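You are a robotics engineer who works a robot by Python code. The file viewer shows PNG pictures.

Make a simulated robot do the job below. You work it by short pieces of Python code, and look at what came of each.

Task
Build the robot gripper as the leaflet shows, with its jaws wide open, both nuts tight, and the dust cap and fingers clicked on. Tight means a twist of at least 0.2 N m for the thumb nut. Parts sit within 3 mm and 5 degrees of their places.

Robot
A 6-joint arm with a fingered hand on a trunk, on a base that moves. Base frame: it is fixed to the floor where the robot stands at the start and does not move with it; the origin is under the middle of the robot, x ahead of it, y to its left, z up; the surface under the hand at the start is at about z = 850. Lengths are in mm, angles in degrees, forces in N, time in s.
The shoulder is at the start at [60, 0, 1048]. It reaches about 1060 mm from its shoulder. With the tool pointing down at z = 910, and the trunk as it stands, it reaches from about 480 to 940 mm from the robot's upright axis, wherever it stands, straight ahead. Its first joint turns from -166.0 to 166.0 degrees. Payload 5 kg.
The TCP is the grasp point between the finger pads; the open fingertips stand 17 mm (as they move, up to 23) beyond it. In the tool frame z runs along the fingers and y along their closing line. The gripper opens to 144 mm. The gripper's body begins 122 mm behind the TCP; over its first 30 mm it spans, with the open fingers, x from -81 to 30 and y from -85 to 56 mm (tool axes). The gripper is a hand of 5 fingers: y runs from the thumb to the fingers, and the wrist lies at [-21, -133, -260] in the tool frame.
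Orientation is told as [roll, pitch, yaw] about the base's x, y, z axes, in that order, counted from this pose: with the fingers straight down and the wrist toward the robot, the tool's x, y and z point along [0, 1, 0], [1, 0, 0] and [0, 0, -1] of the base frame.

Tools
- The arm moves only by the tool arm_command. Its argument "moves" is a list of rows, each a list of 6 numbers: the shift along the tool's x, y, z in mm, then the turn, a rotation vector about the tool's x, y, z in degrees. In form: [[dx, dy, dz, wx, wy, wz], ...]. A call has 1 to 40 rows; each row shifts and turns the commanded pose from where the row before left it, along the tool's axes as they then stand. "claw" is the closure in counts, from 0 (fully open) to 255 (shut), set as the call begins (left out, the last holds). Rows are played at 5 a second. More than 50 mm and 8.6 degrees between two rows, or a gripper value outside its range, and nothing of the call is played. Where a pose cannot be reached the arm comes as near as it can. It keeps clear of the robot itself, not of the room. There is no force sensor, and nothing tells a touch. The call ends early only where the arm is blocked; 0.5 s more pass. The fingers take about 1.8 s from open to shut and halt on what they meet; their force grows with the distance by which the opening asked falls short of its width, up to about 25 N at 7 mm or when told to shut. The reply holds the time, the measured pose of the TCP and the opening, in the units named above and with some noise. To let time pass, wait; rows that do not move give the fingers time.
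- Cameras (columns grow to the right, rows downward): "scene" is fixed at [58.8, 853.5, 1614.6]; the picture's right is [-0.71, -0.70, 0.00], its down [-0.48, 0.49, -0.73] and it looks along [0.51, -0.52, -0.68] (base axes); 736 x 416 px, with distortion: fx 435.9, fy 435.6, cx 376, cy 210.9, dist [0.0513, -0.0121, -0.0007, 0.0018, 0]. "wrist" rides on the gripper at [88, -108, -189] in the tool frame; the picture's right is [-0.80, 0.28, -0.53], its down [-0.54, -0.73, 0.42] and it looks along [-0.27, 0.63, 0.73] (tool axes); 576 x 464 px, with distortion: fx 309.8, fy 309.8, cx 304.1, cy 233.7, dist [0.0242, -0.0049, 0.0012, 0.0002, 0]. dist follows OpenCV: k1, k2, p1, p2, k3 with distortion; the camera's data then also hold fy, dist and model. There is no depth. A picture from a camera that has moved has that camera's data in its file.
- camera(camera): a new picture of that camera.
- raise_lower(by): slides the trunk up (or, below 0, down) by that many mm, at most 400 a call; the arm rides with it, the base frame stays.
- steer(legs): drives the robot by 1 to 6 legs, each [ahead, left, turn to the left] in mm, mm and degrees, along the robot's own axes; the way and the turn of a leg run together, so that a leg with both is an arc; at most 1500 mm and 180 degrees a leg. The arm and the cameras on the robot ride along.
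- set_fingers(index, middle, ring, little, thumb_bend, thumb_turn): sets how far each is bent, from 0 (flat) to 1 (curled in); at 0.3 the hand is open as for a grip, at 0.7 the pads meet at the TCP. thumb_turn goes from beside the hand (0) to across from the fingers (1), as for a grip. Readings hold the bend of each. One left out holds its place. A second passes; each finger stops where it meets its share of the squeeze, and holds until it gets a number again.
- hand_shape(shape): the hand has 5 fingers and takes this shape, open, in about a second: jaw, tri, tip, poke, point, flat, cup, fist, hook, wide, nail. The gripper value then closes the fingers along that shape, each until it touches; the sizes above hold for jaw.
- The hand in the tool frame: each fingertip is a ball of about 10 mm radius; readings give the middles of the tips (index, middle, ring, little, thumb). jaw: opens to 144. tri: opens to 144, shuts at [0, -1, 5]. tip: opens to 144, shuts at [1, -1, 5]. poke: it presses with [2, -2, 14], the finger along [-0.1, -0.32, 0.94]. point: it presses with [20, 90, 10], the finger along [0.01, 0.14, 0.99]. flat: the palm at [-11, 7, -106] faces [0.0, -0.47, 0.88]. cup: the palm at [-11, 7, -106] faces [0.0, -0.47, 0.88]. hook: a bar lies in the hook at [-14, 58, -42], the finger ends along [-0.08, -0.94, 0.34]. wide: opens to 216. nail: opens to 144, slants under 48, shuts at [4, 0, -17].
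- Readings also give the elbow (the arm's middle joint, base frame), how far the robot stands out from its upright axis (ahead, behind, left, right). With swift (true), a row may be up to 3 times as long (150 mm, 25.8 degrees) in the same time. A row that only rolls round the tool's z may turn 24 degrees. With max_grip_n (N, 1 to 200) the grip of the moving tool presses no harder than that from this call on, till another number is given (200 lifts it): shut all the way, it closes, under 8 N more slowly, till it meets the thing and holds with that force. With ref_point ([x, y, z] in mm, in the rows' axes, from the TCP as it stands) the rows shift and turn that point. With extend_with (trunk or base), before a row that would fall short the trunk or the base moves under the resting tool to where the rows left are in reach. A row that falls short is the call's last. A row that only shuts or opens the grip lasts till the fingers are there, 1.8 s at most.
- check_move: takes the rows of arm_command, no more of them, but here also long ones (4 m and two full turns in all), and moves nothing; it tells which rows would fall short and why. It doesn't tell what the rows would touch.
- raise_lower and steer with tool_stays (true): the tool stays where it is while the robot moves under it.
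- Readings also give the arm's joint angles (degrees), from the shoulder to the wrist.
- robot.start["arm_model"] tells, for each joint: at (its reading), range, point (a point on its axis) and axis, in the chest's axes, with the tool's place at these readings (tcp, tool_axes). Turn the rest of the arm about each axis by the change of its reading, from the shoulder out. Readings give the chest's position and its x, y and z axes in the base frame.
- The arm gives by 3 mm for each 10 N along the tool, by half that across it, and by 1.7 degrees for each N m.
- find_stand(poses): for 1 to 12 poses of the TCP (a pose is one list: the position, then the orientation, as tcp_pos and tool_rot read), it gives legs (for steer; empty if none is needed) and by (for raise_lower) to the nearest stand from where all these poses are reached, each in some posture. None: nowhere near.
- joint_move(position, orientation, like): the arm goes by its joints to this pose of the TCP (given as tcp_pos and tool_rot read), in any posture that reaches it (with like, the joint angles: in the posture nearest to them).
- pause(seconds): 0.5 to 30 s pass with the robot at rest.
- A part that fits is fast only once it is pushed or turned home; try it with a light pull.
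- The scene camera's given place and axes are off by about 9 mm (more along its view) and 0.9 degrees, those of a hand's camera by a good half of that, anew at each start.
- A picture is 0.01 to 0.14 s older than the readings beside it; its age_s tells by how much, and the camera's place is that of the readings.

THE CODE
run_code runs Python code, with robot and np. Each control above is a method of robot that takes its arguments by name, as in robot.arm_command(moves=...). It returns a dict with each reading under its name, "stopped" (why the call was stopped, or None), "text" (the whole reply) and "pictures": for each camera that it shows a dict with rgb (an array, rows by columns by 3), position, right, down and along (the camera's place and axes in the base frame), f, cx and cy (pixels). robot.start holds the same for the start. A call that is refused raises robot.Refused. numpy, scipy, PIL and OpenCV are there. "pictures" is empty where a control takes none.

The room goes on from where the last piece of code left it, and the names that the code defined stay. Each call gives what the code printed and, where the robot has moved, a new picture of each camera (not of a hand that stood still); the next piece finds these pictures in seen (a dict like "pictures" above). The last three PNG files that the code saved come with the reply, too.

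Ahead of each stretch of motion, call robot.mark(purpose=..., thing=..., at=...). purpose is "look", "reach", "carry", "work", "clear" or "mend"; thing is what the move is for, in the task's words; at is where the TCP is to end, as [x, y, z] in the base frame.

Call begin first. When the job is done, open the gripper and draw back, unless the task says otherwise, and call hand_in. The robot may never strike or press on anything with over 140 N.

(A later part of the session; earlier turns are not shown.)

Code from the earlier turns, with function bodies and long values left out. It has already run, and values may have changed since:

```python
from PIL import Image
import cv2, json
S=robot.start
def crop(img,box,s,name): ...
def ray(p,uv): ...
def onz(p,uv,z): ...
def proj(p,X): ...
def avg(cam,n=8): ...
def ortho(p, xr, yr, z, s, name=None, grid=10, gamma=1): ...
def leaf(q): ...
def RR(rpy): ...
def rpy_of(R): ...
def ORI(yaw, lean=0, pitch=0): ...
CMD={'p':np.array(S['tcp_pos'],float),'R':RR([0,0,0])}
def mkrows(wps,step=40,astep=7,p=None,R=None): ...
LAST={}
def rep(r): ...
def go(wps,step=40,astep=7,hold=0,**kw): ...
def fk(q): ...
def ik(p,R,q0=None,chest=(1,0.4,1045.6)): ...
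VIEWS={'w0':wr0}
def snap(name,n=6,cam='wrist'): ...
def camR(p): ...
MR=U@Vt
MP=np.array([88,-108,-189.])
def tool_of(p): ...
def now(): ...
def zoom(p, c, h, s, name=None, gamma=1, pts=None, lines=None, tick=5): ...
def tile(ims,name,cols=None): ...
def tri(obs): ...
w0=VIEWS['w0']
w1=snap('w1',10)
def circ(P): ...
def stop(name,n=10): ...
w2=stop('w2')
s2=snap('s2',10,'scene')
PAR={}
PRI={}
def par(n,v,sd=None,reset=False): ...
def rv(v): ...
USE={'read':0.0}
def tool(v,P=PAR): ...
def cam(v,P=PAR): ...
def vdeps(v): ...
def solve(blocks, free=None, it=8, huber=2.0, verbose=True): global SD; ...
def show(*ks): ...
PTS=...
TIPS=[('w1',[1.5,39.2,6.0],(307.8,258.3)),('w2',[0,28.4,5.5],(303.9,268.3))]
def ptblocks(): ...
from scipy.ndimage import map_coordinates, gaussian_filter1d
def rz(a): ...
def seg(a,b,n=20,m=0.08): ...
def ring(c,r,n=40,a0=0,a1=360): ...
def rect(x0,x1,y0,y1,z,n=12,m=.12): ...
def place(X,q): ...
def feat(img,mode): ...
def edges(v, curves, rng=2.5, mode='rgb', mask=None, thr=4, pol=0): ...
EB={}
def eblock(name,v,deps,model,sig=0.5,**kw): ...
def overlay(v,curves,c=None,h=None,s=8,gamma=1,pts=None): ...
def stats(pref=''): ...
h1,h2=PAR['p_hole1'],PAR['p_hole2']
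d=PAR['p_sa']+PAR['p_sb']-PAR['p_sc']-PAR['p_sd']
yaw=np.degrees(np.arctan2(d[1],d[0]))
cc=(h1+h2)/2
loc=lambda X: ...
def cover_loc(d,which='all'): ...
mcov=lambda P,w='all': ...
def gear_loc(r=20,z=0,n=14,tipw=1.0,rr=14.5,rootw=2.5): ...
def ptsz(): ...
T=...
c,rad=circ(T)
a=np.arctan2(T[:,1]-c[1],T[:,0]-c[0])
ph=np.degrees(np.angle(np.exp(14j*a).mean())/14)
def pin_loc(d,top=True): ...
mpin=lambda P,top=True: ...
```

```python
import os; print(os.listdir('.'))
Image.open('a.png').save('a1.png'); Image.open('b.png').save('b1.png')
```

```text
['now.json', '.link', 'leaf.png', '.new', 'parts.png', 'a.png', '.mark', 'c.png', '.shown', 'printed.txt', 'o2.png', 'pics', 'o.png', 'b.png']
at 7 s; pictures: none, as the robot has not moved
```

View /workdir/runs/start0/a1.png

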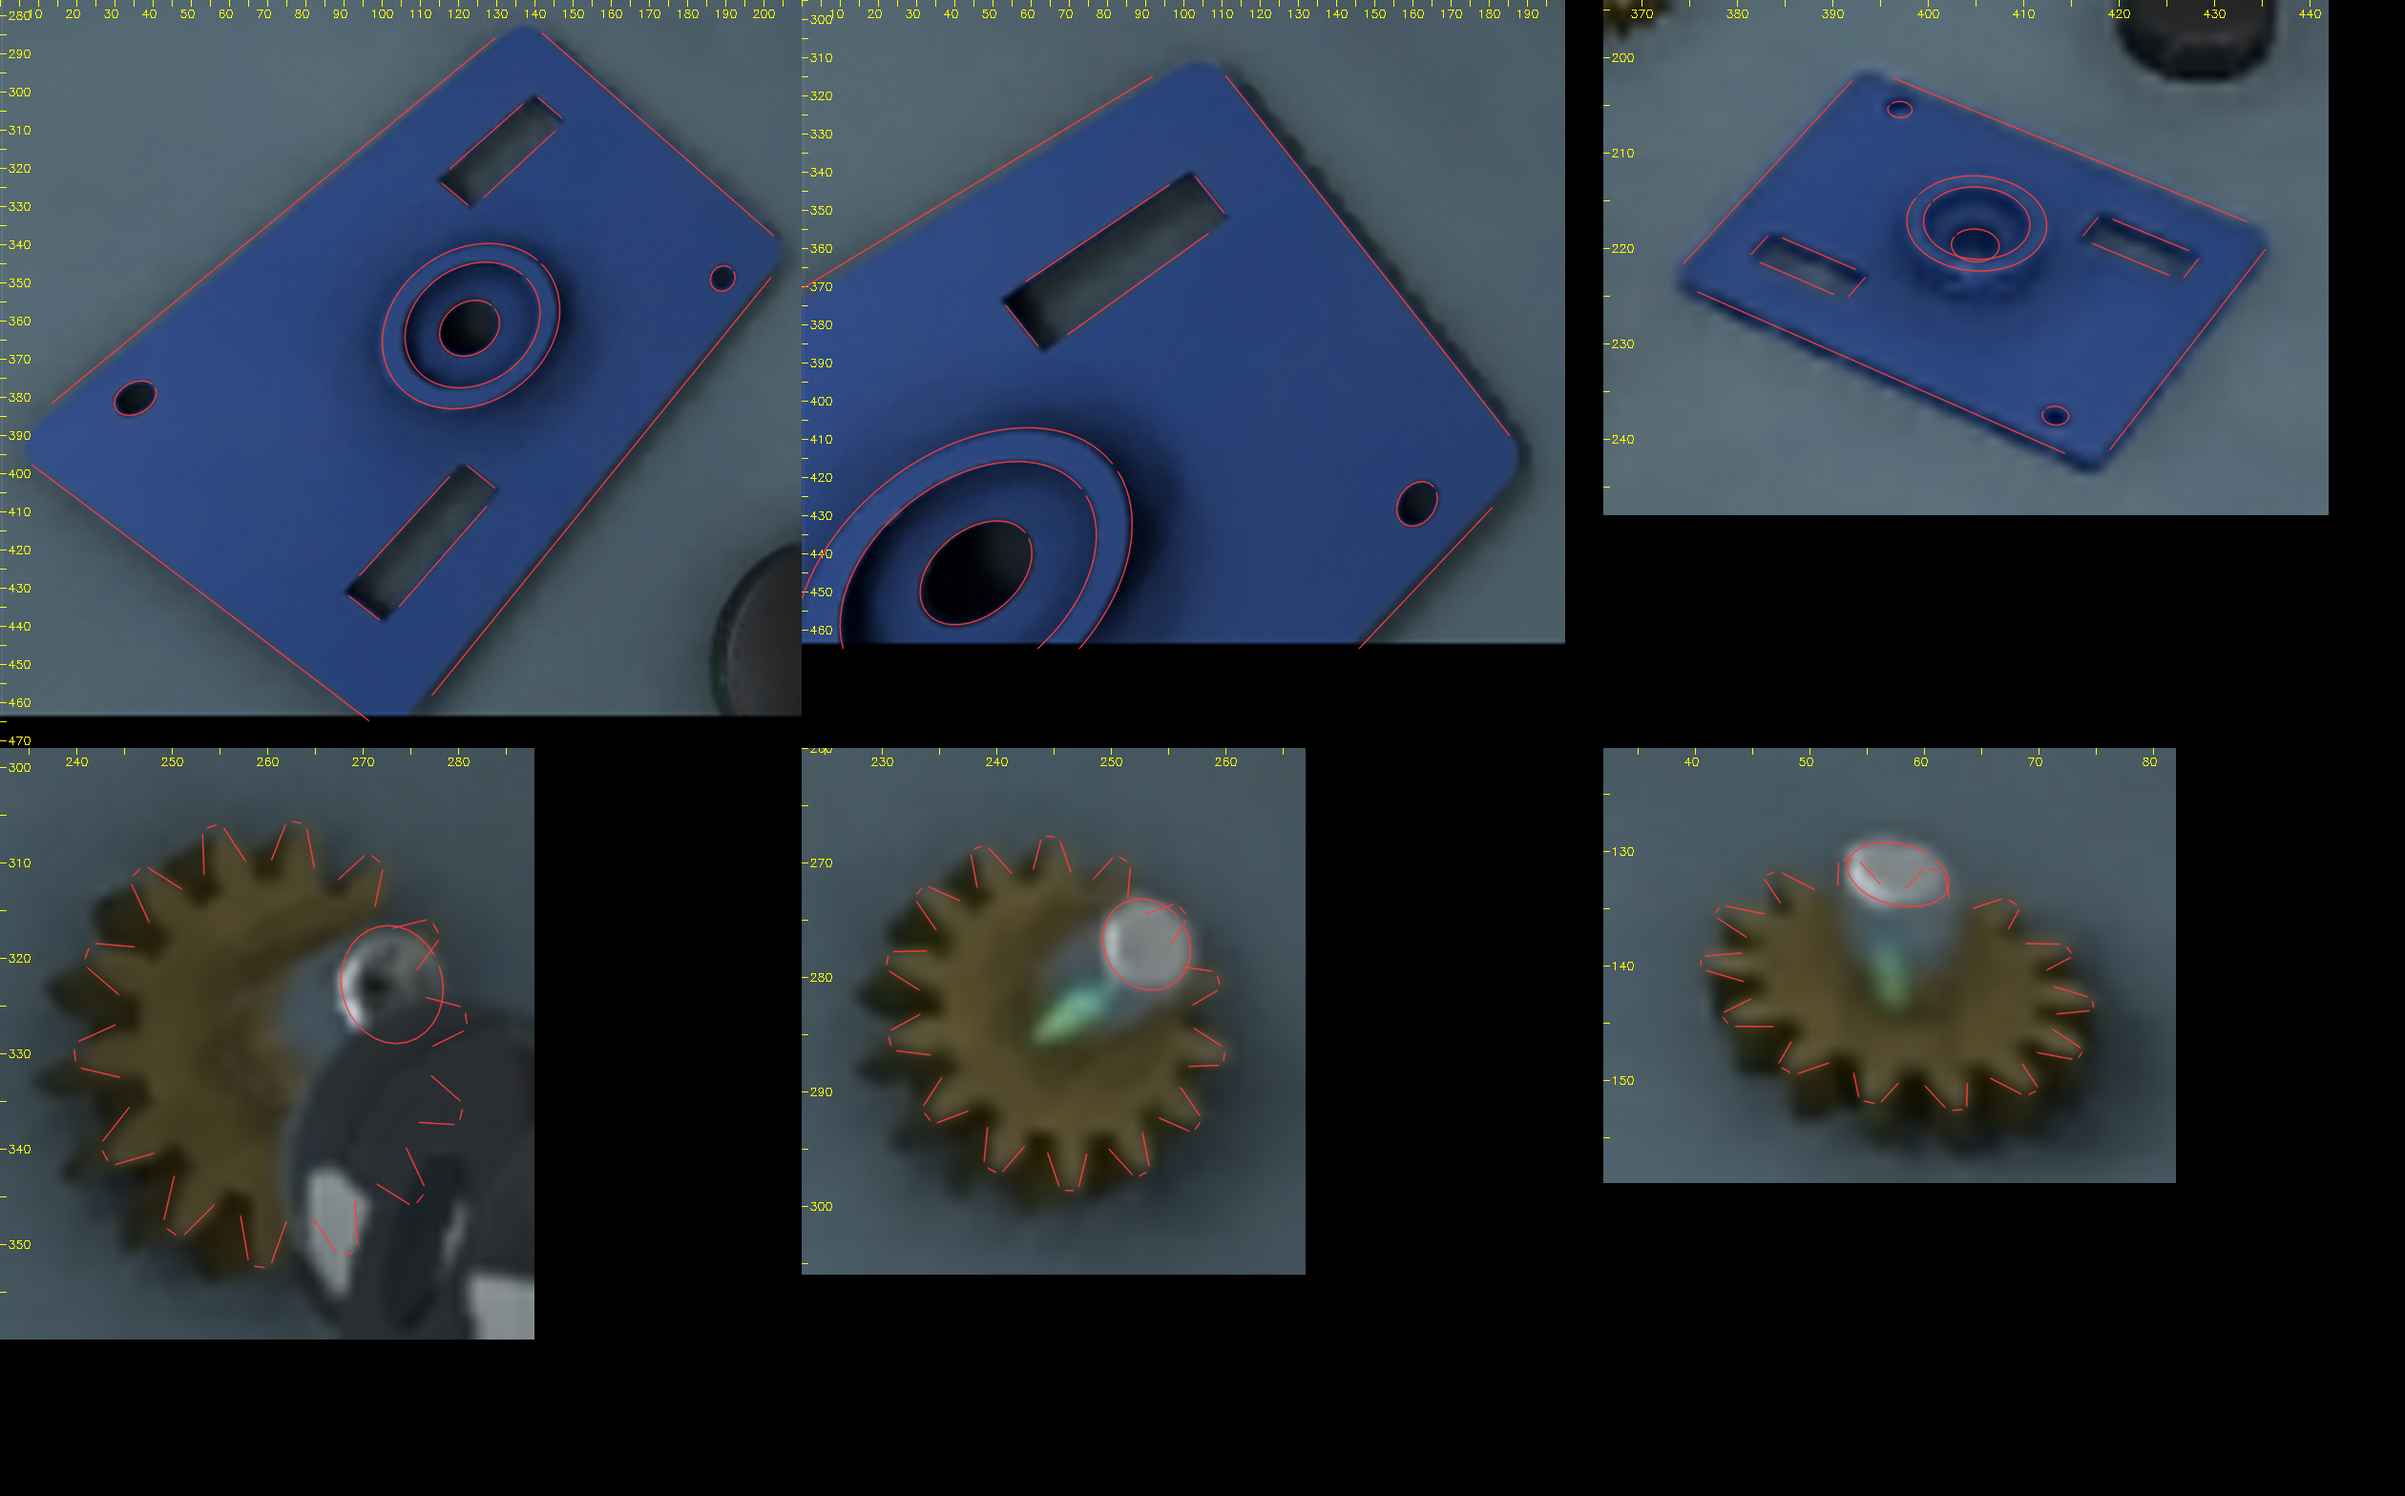

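View /workdir/runs/start0/b1.png

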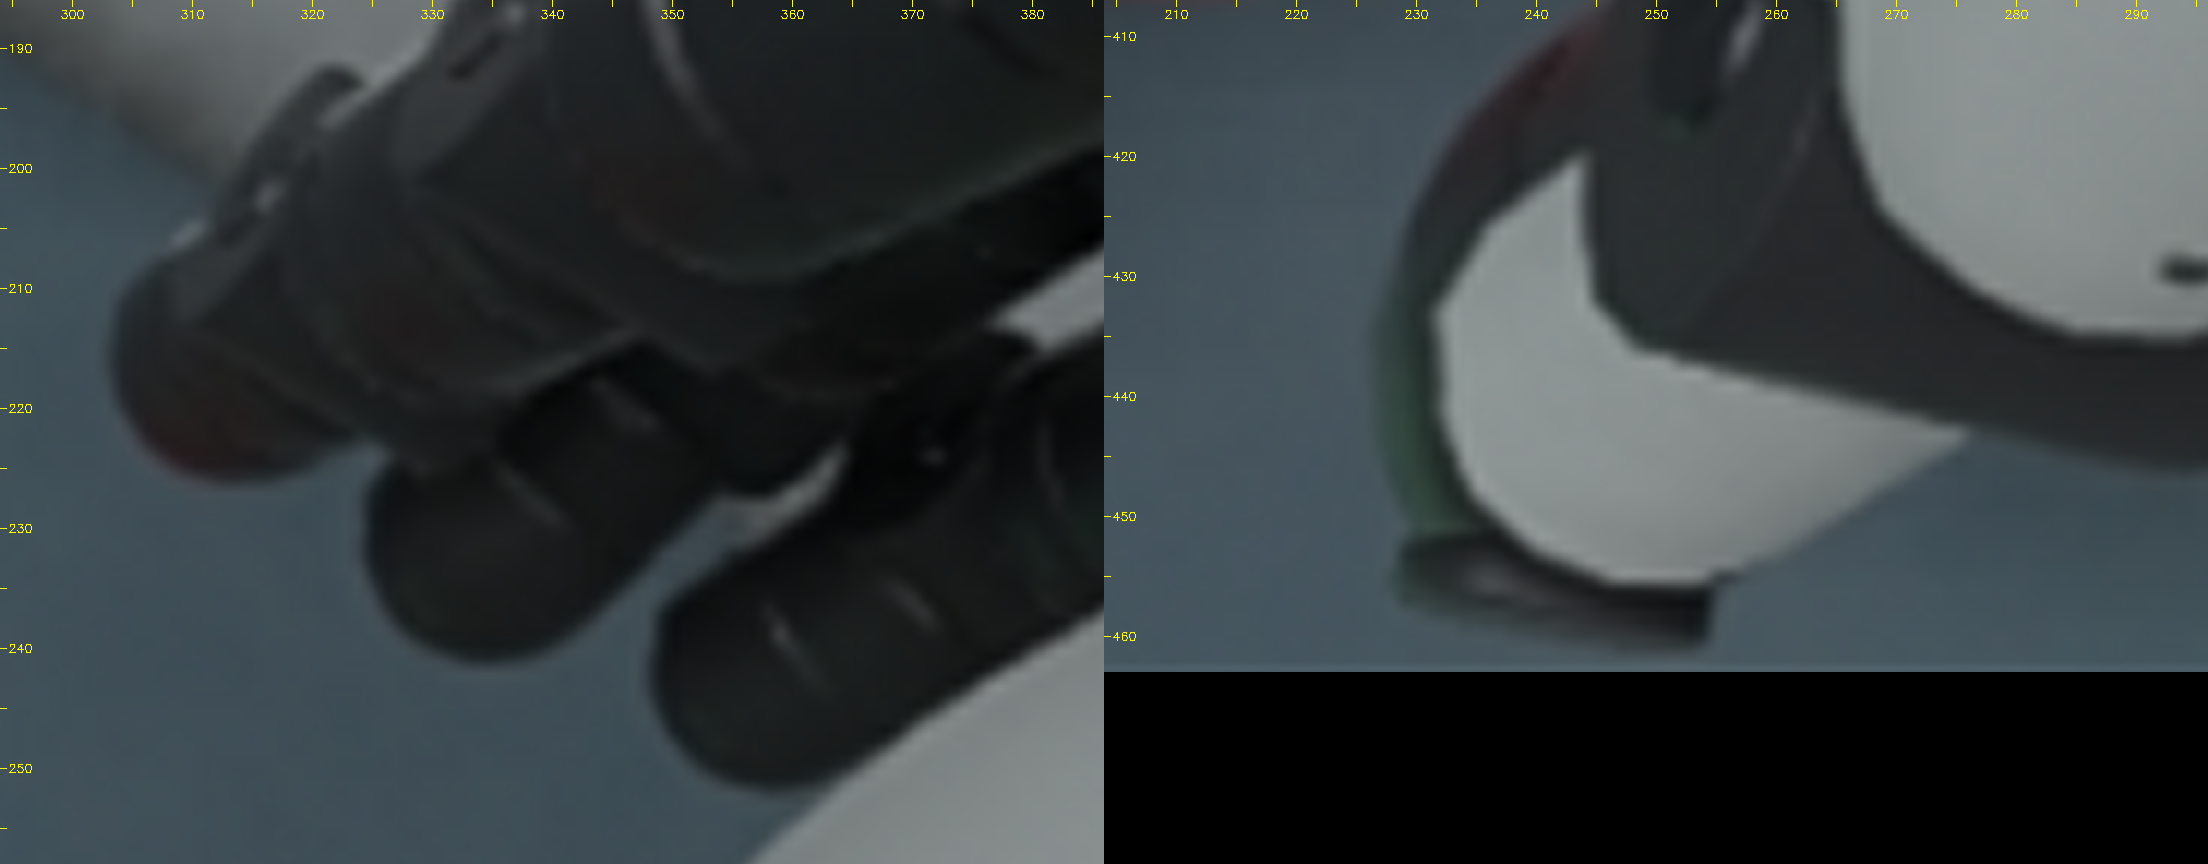

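```python
TIPS+=[('w0',[9.1,81.1,5.7],(313.5,216.2)),('w0',[-16,81.7,6.0],(334.8,231.0)),('w0',[-39.7,82.5,-.6],(358.5,241.8))]
for k in ['hole1','hole2','sa','sb','sc','sd','se','sf','sg','sh']: PTS.pop(k,None)
for v in('w0','w1','w2'): par('d_'+v,[0]*6,[.15,.15,.15,.02,.02,.02])
PAR['covd'][1]=49
def excl(*cs): return lambda u: all(np.hypot(u[0]-c[0],u[1]-c[1])>c[2] for c in cs)
def blocks1():
    B=ptblocks()
    for v in('w0','w1','w2'):
        B.append(eblock('cov',v,['cov','covd'],lambda P:mcov(P,'plate'),mode='blue',rng=2,sig=.7))
        if v!='w0': B.append(eblock('boss',v,['cov','covd'],lambda P:mcov(P,'boss'),mode='rgb',rng=1.5,sig=.9))
    B.append(eblock('cov','s0',['cov','covd'],lambda P:mcov(P,'plate')[:4],mode='blue',rng=1.5,sig=1.0))
    for v,m in(('w0',excl((58,133,9))),('w1',excl((253,277,7))),('w2',excl((284,343,25),(273,323,9)))):
        B.append(eblock('pin',v,['pin','pind'],lambda P:mpin(P,False),mode='yel',rng=1.2,mask=m,sig=.8,thr=3))
    for v,uv in PTS['shaft'].items(): B.append(('sh',['pin','pind']+vdeps(v),lambda P,v=v,uv=uv:(proj(cam(v,P),P['pin'][:3]+[0,0,P['pind'][3]])-uv)/.3))
    return B
for i in range(2):
    B=blocks1(); solve(B,it=5)
stats(); show('mount','scene','pin','pind','cov','covd','p_f5','p_r2c','p_r2p','d_w0','d_w1','d_w2')
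print({b[0]:(b[2](PAR)*.7).round(1).tolist() for b in B if b[0].startswith('tip')})
```

```text
cost 147.2
cost 156.5
{'cov@w0': (65, 0.04), 'cov@w1': (391, 0.09), 'boss@w1': (190, 0.12), 'cov@w2': (182, 0.09), 'boss@w2': (132, 0.16), 'cov@s0': (106, 0.23), 'pin@w0': (65, 0.29), 'pin@w1': (92, 0.2), 'pin@w2': (90, 0.22)}
mount [-4.89  0.46  3.83 -0.27 -0.63 -0.13] +- [1.   1.08 1.37 0.12 0.08 0.1 ]
scene [  2.81 -18.73  -2.95  -0.11  -0.25   0.06] +- [4.44 4.38 4.66 0.26 0.28 0.2 ]
pin [704.32 221.77 866.94   2.32] +- [1.49 0.34 1.7  0.28]
pind [19.96  1.42  2.18 21.89  5.  ] +- [0.05 0.14 0.13 0.41 1.  ]
cov [556.64 230.82 859.49  12.03] +- [1.33 0.35 1.73 0.11]
covd [62.68 48.7  45.7  39.56  3.   20.07 49.47 20.85 31.69 17.76 14.04  9.25  6.31  5.05] +- [0.12 0.11 0.13 0.13 0.06 0.09 0.13 0.09 0.1  0.07 0.06 0.6  0.06 0.92]
p_f5 [619.02 324.45 852.42] +- [1.45 0.92 3.1 ]
p_r2c [834.86 397.19 868.8 ] +- [2.16 1.27 2.18]
p_r2p [852.38 334.7  892.87] +- [2.08 0.85 1.94]
d_w0 [-0.04 -0.   -0.03 -0.    0.01  0.  ] +- [0.15 0.15 0.15 0.02 0.02 0.02]
d_w1 [ 0.2   0.01  0.28  0.01 -0.01 -0.01] +- [0.14 0.12 0.14 0.02 0.02 0.02]
d_w2 [-0.16 -0.   -0.24 -0.01  0.    0.  ] +- [0.14 0.13 0.14 0.02 0.02 0.02]
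{'tip@w1': [-0.9, -1.2], 'tip@w2': [1.1, 0.1], 'tip@w0': [0.3, 0.2]}
at 7 s; pictures: none, as the robot has not moved
```

```python
OFF=np.zeros(3)
def updoff():
    global OFF; t,R=now(); OFF=t-CMD['p']; return t,R
def stop(name,n=10,sd=(.15,.02)):
    global OFF
    p=snap(name,n); t,R=tool_of(p); p['t']=t; p['Rt']=R; p['read']=LAST['r']; p['cmd']=(CMD['p'].copy(),CMD['R'].copy()); OFF=t-CMD['p']
    par('d_'+name,[0]*6,[sd[0]]*3+[sd[1]]*3,reset=True)
    print(name,'camTCP',t.round(2),rpy_of(R).round(2),'read-cam(tool)',(R.T@(np.array(LAST['r']['tcp_pos'])-t)).round(2),'cam-cmd',OFF.round(2),'tips',LAST['r']['fingertips'][0],LAST['r']['fingertips'][4])
    return p
updoff()
R=ORI(35); tgt=np.array([*PAR['pin'][:2],882])-R@[1,-1,5]
r=go([(tgt-OFF+[0,0,20],R),(tgt-OFF,R,12)],hold=1)
w3=stop('w3'); s3=snap('s3',10,'scene')
tile([overlay('w3',mpin(PAR),c=(290,300),h=(60,55),s=8),zoom(s3,(366,180),(30,28),16)],'a.png')
```

```text
t 7.9 stop None tcp [704.7, 219.9, 886.3] [0.0, 0.2, 35.0] cmd [704.6 221.9 886.2] [ 0.  0. 35.] w 41.2 J [-13.0, 27.5, 0.0, 96.2, 24.9, 28.9, -54.9]
w3 camTCP [706.63 220.11 887.86] [-0.03  0.1  34.96] read-cam(tool) [ 0.94 -1.7   1.56] cam-cmd [ 2.01 -1.82  1.7 ] tips [0.0, 28.4, 5.5] [-0.6, -30.9, 4.0]
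at 8 s; pictures: scene, wrist, a.png
```

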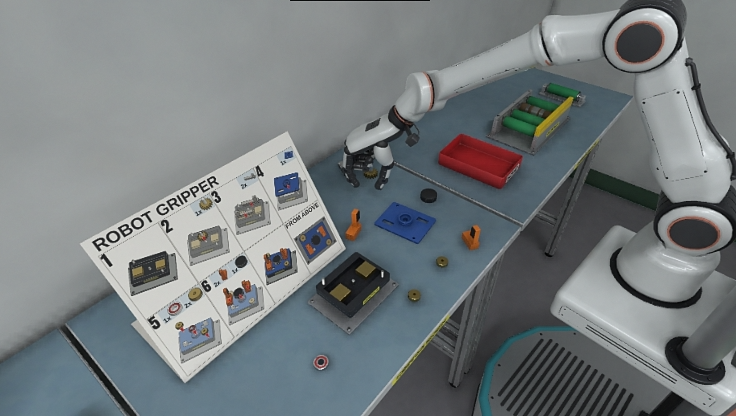

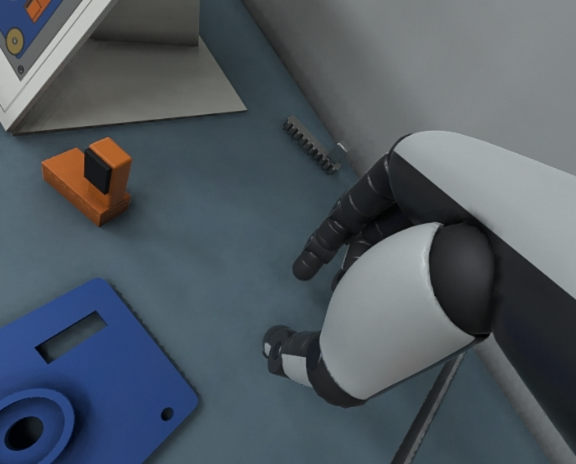

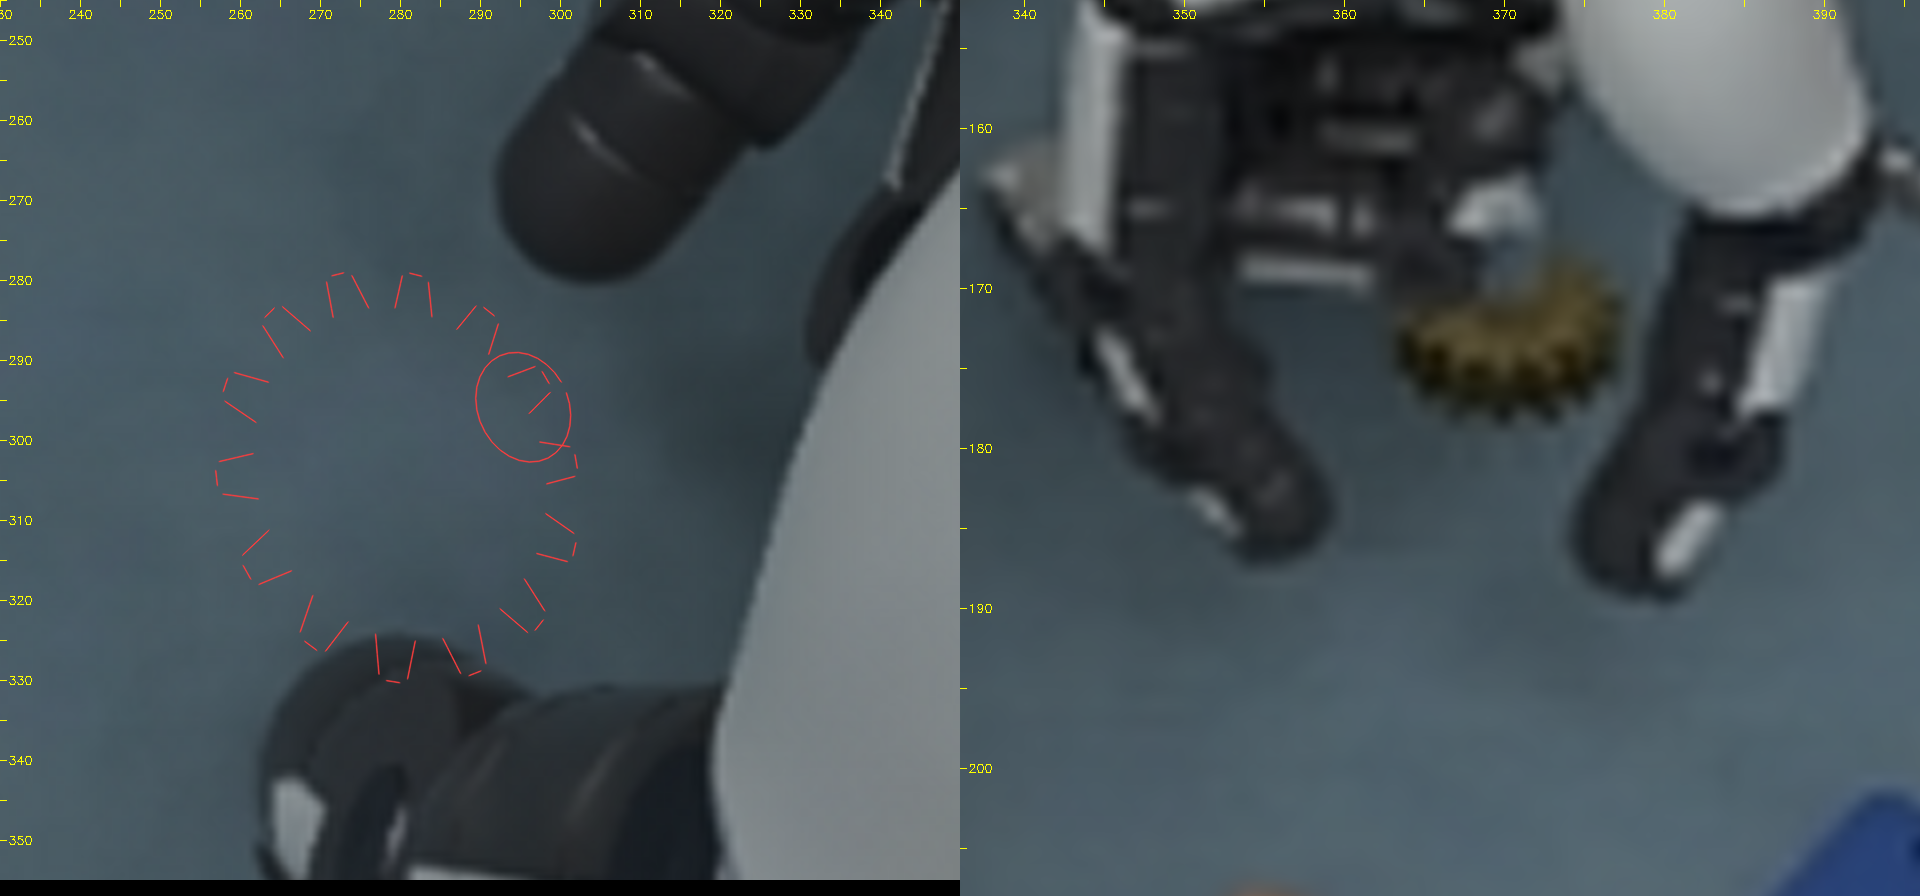

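```python
c=cam('s3'); print(onz(c,[(370.2,171.0)],867),onz(c,[(365.8,190.6)],867))
d=np.abs(s3['rgb'].astype(int)-s2['rgb'].astype(int)).max(2)
tile([zoom(s2,(375,185),(60,45),8),zoom(s3,(375,185),(60,45),8)],'a.png')
print(LAST['r']['text'])
```

```text
[755.3933128  153.56047308 867.        ] [703.46298933 221.89153988 867.        ]
time: 7.9
tcp_pos: [704.7, 219.9, 886.3]
tool_rot: [0.0, 0.2, 35.0]
gripper_width: 41.2
shape: tip
bend: [0.59, 0.93, 0.95, 0.96, 0.58, 1.0]
fingertips: [[0.0, 28.4, 5.5], [-11.6, -6.1, -66.9], [-35.3, -10.1, -77.6], [-52.0, -10.5, -88.2], [-0.6, -30.9, 4.0]]
joint angles: [-13.0, 27.5, 0.0, 96.2, 24.9, 28.9, -54.9]
elbow: [251.4, 43.2, 1343.1]
joints allow a turn about the tool's z of: [0.0, -90.0]
trunk travel left (down, up): [-457.0, 133.0]
robot x, y, heading: [-0.5, 0.1, -0.0]
stands out: [782.0, 319.0, 319.0, 319.0]
chest position: [1.1, 1.1, 1046.8]
chest axes: [[1.0, 0.0, -0.0014], [0.0, 1.0, -0.0009], [0.0014, 0.0009, 1.0]]
at 8 s; pictures: a.png
```

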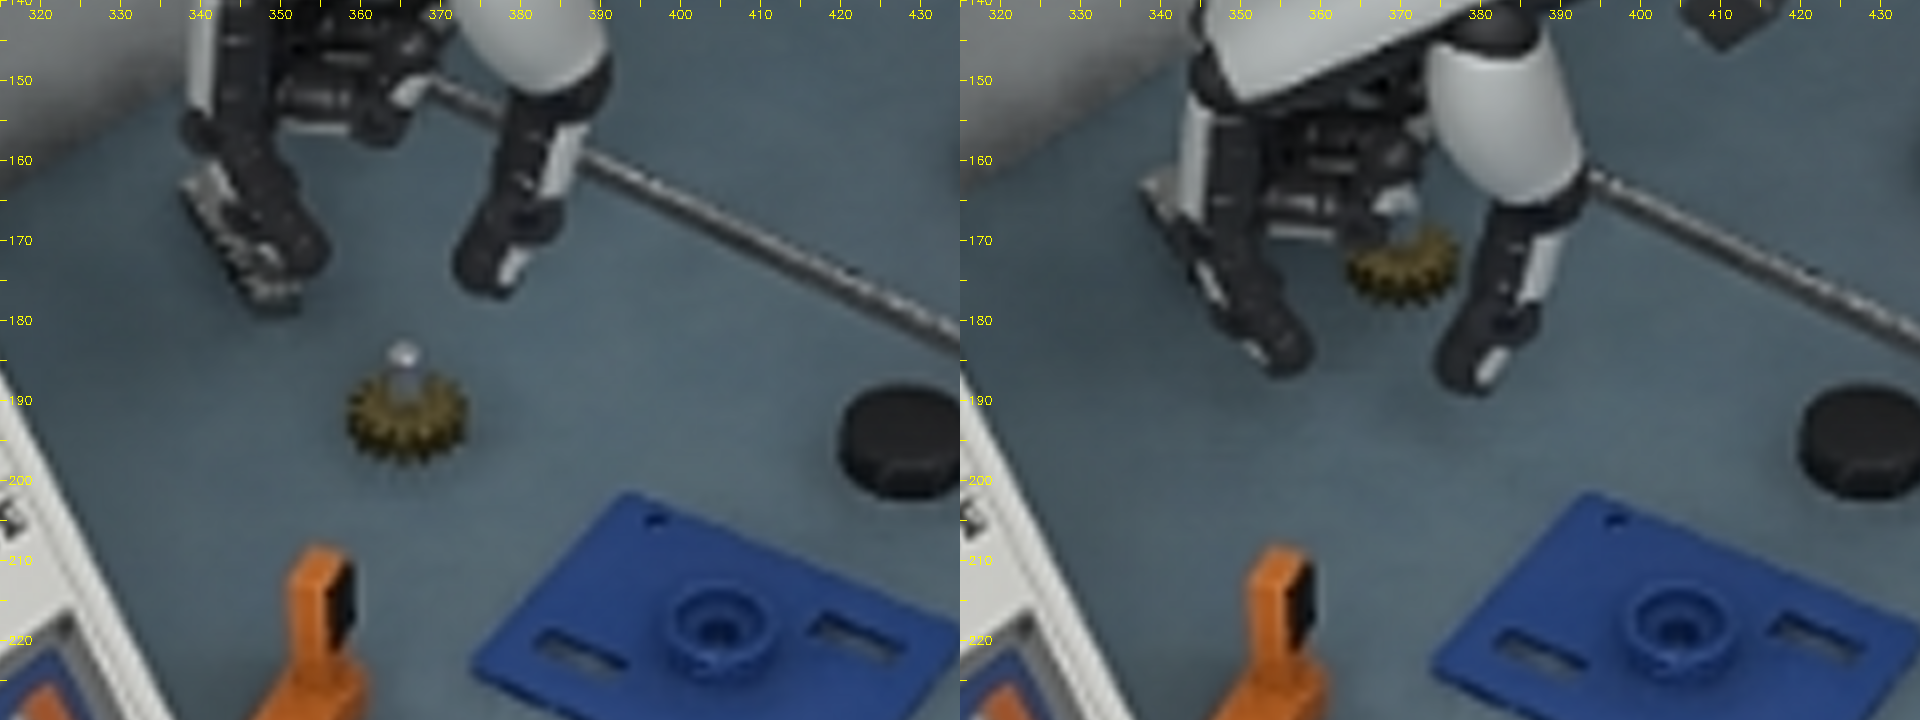

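```python
robot.mark(purpose='mend',thing='pinion',at=[757,153,887])
R=ORI(35); tgt=np.array([756.2,153.5,882])-R@[1,-1,5]
r=go([(CMD['p']+[10,-14,24],R),(tgt-OFF+[0,0,26],R)],hold=1)
w4=stop('w4'); s4=snap('s4',10,'scene')
par('pin0',PAR['pin'].copy(),reset=True); PAR['pin'][:2]=[756.2,153.5]
tile([overlay('w4',mpin(PAR),c=(285,305),h=(60,55),s=8),zoom(s4,(370,165),(30,28),16)],'a.png')
```

```text
t 9.4 stop None tcp [754.1, 156.8, 913.5] [0.1, 0.1, 35.0] cmd [755.6 155.1 911.3] [ 0.  0. 35.] w 41.2 J [-5.9, 31.2, 0.0, 86.3, 22.2, 38.8, -61.6]
w4 camTCP [755.07 155.63 911.42] [-0.02  0.12 34.98] read-cam(tool) [ 1.52 -0.13 -2.08] cam-cmd [-0.51  0.55  0.12] tips [0.0, 28.4, 5.5] [-0.6, -30.9, 4.0]
at 9 s; pictures: scene, wrist, a.png
```

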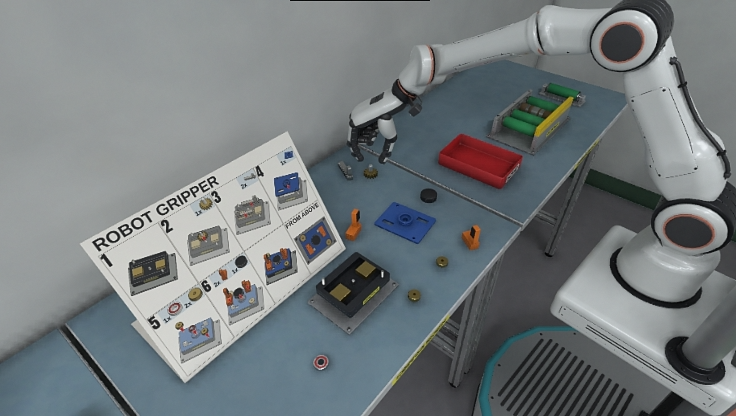

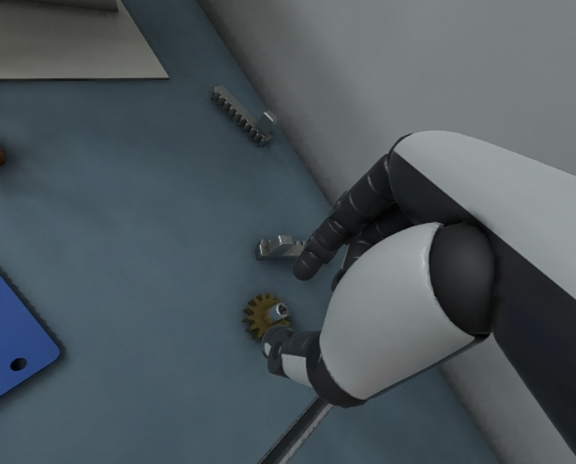

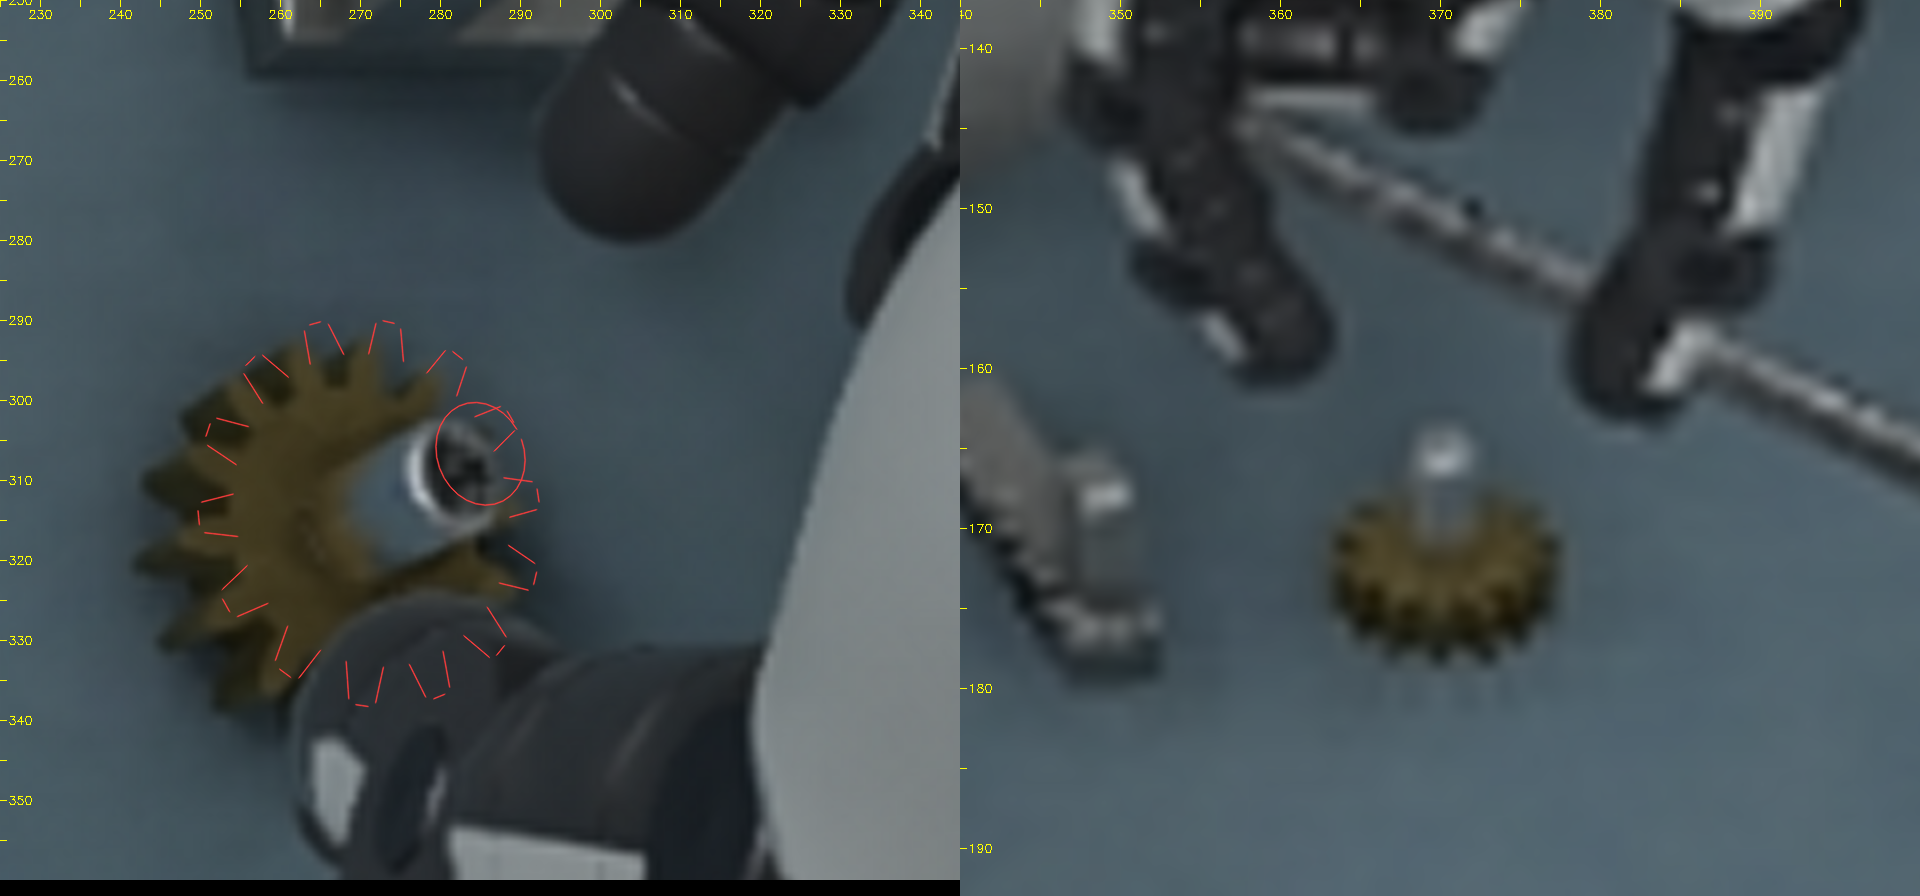

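```python
tile([zoom(w3,(316,145),(40,38),12,gamma=.8),zoom(w4,(244,115),(40,38),12,gamma=.8),zoom(w4,(282,250),(40,20),12,gamma=.8),zoom(w0,(122,118),(40,20),12,gamma=.8)],'a.png',2)
tile([zoom(w1,(200,148),(20,15),12),zoom(w2,(231,145),(20,15),12),zoom(w3,(241,108),(20,15),12),zoom(w4,(164,76),(20,15),12),zoom(w3,(20,40),(20,15),12),zoom(w3,(20,72),(20,15),12),zoom(w3,(55,160),(20,15),12),zoom(w3,(118,150),(20,15),12)],'b.png',4)
```

```text
at 9 s; pictures: a.png, b.png
```

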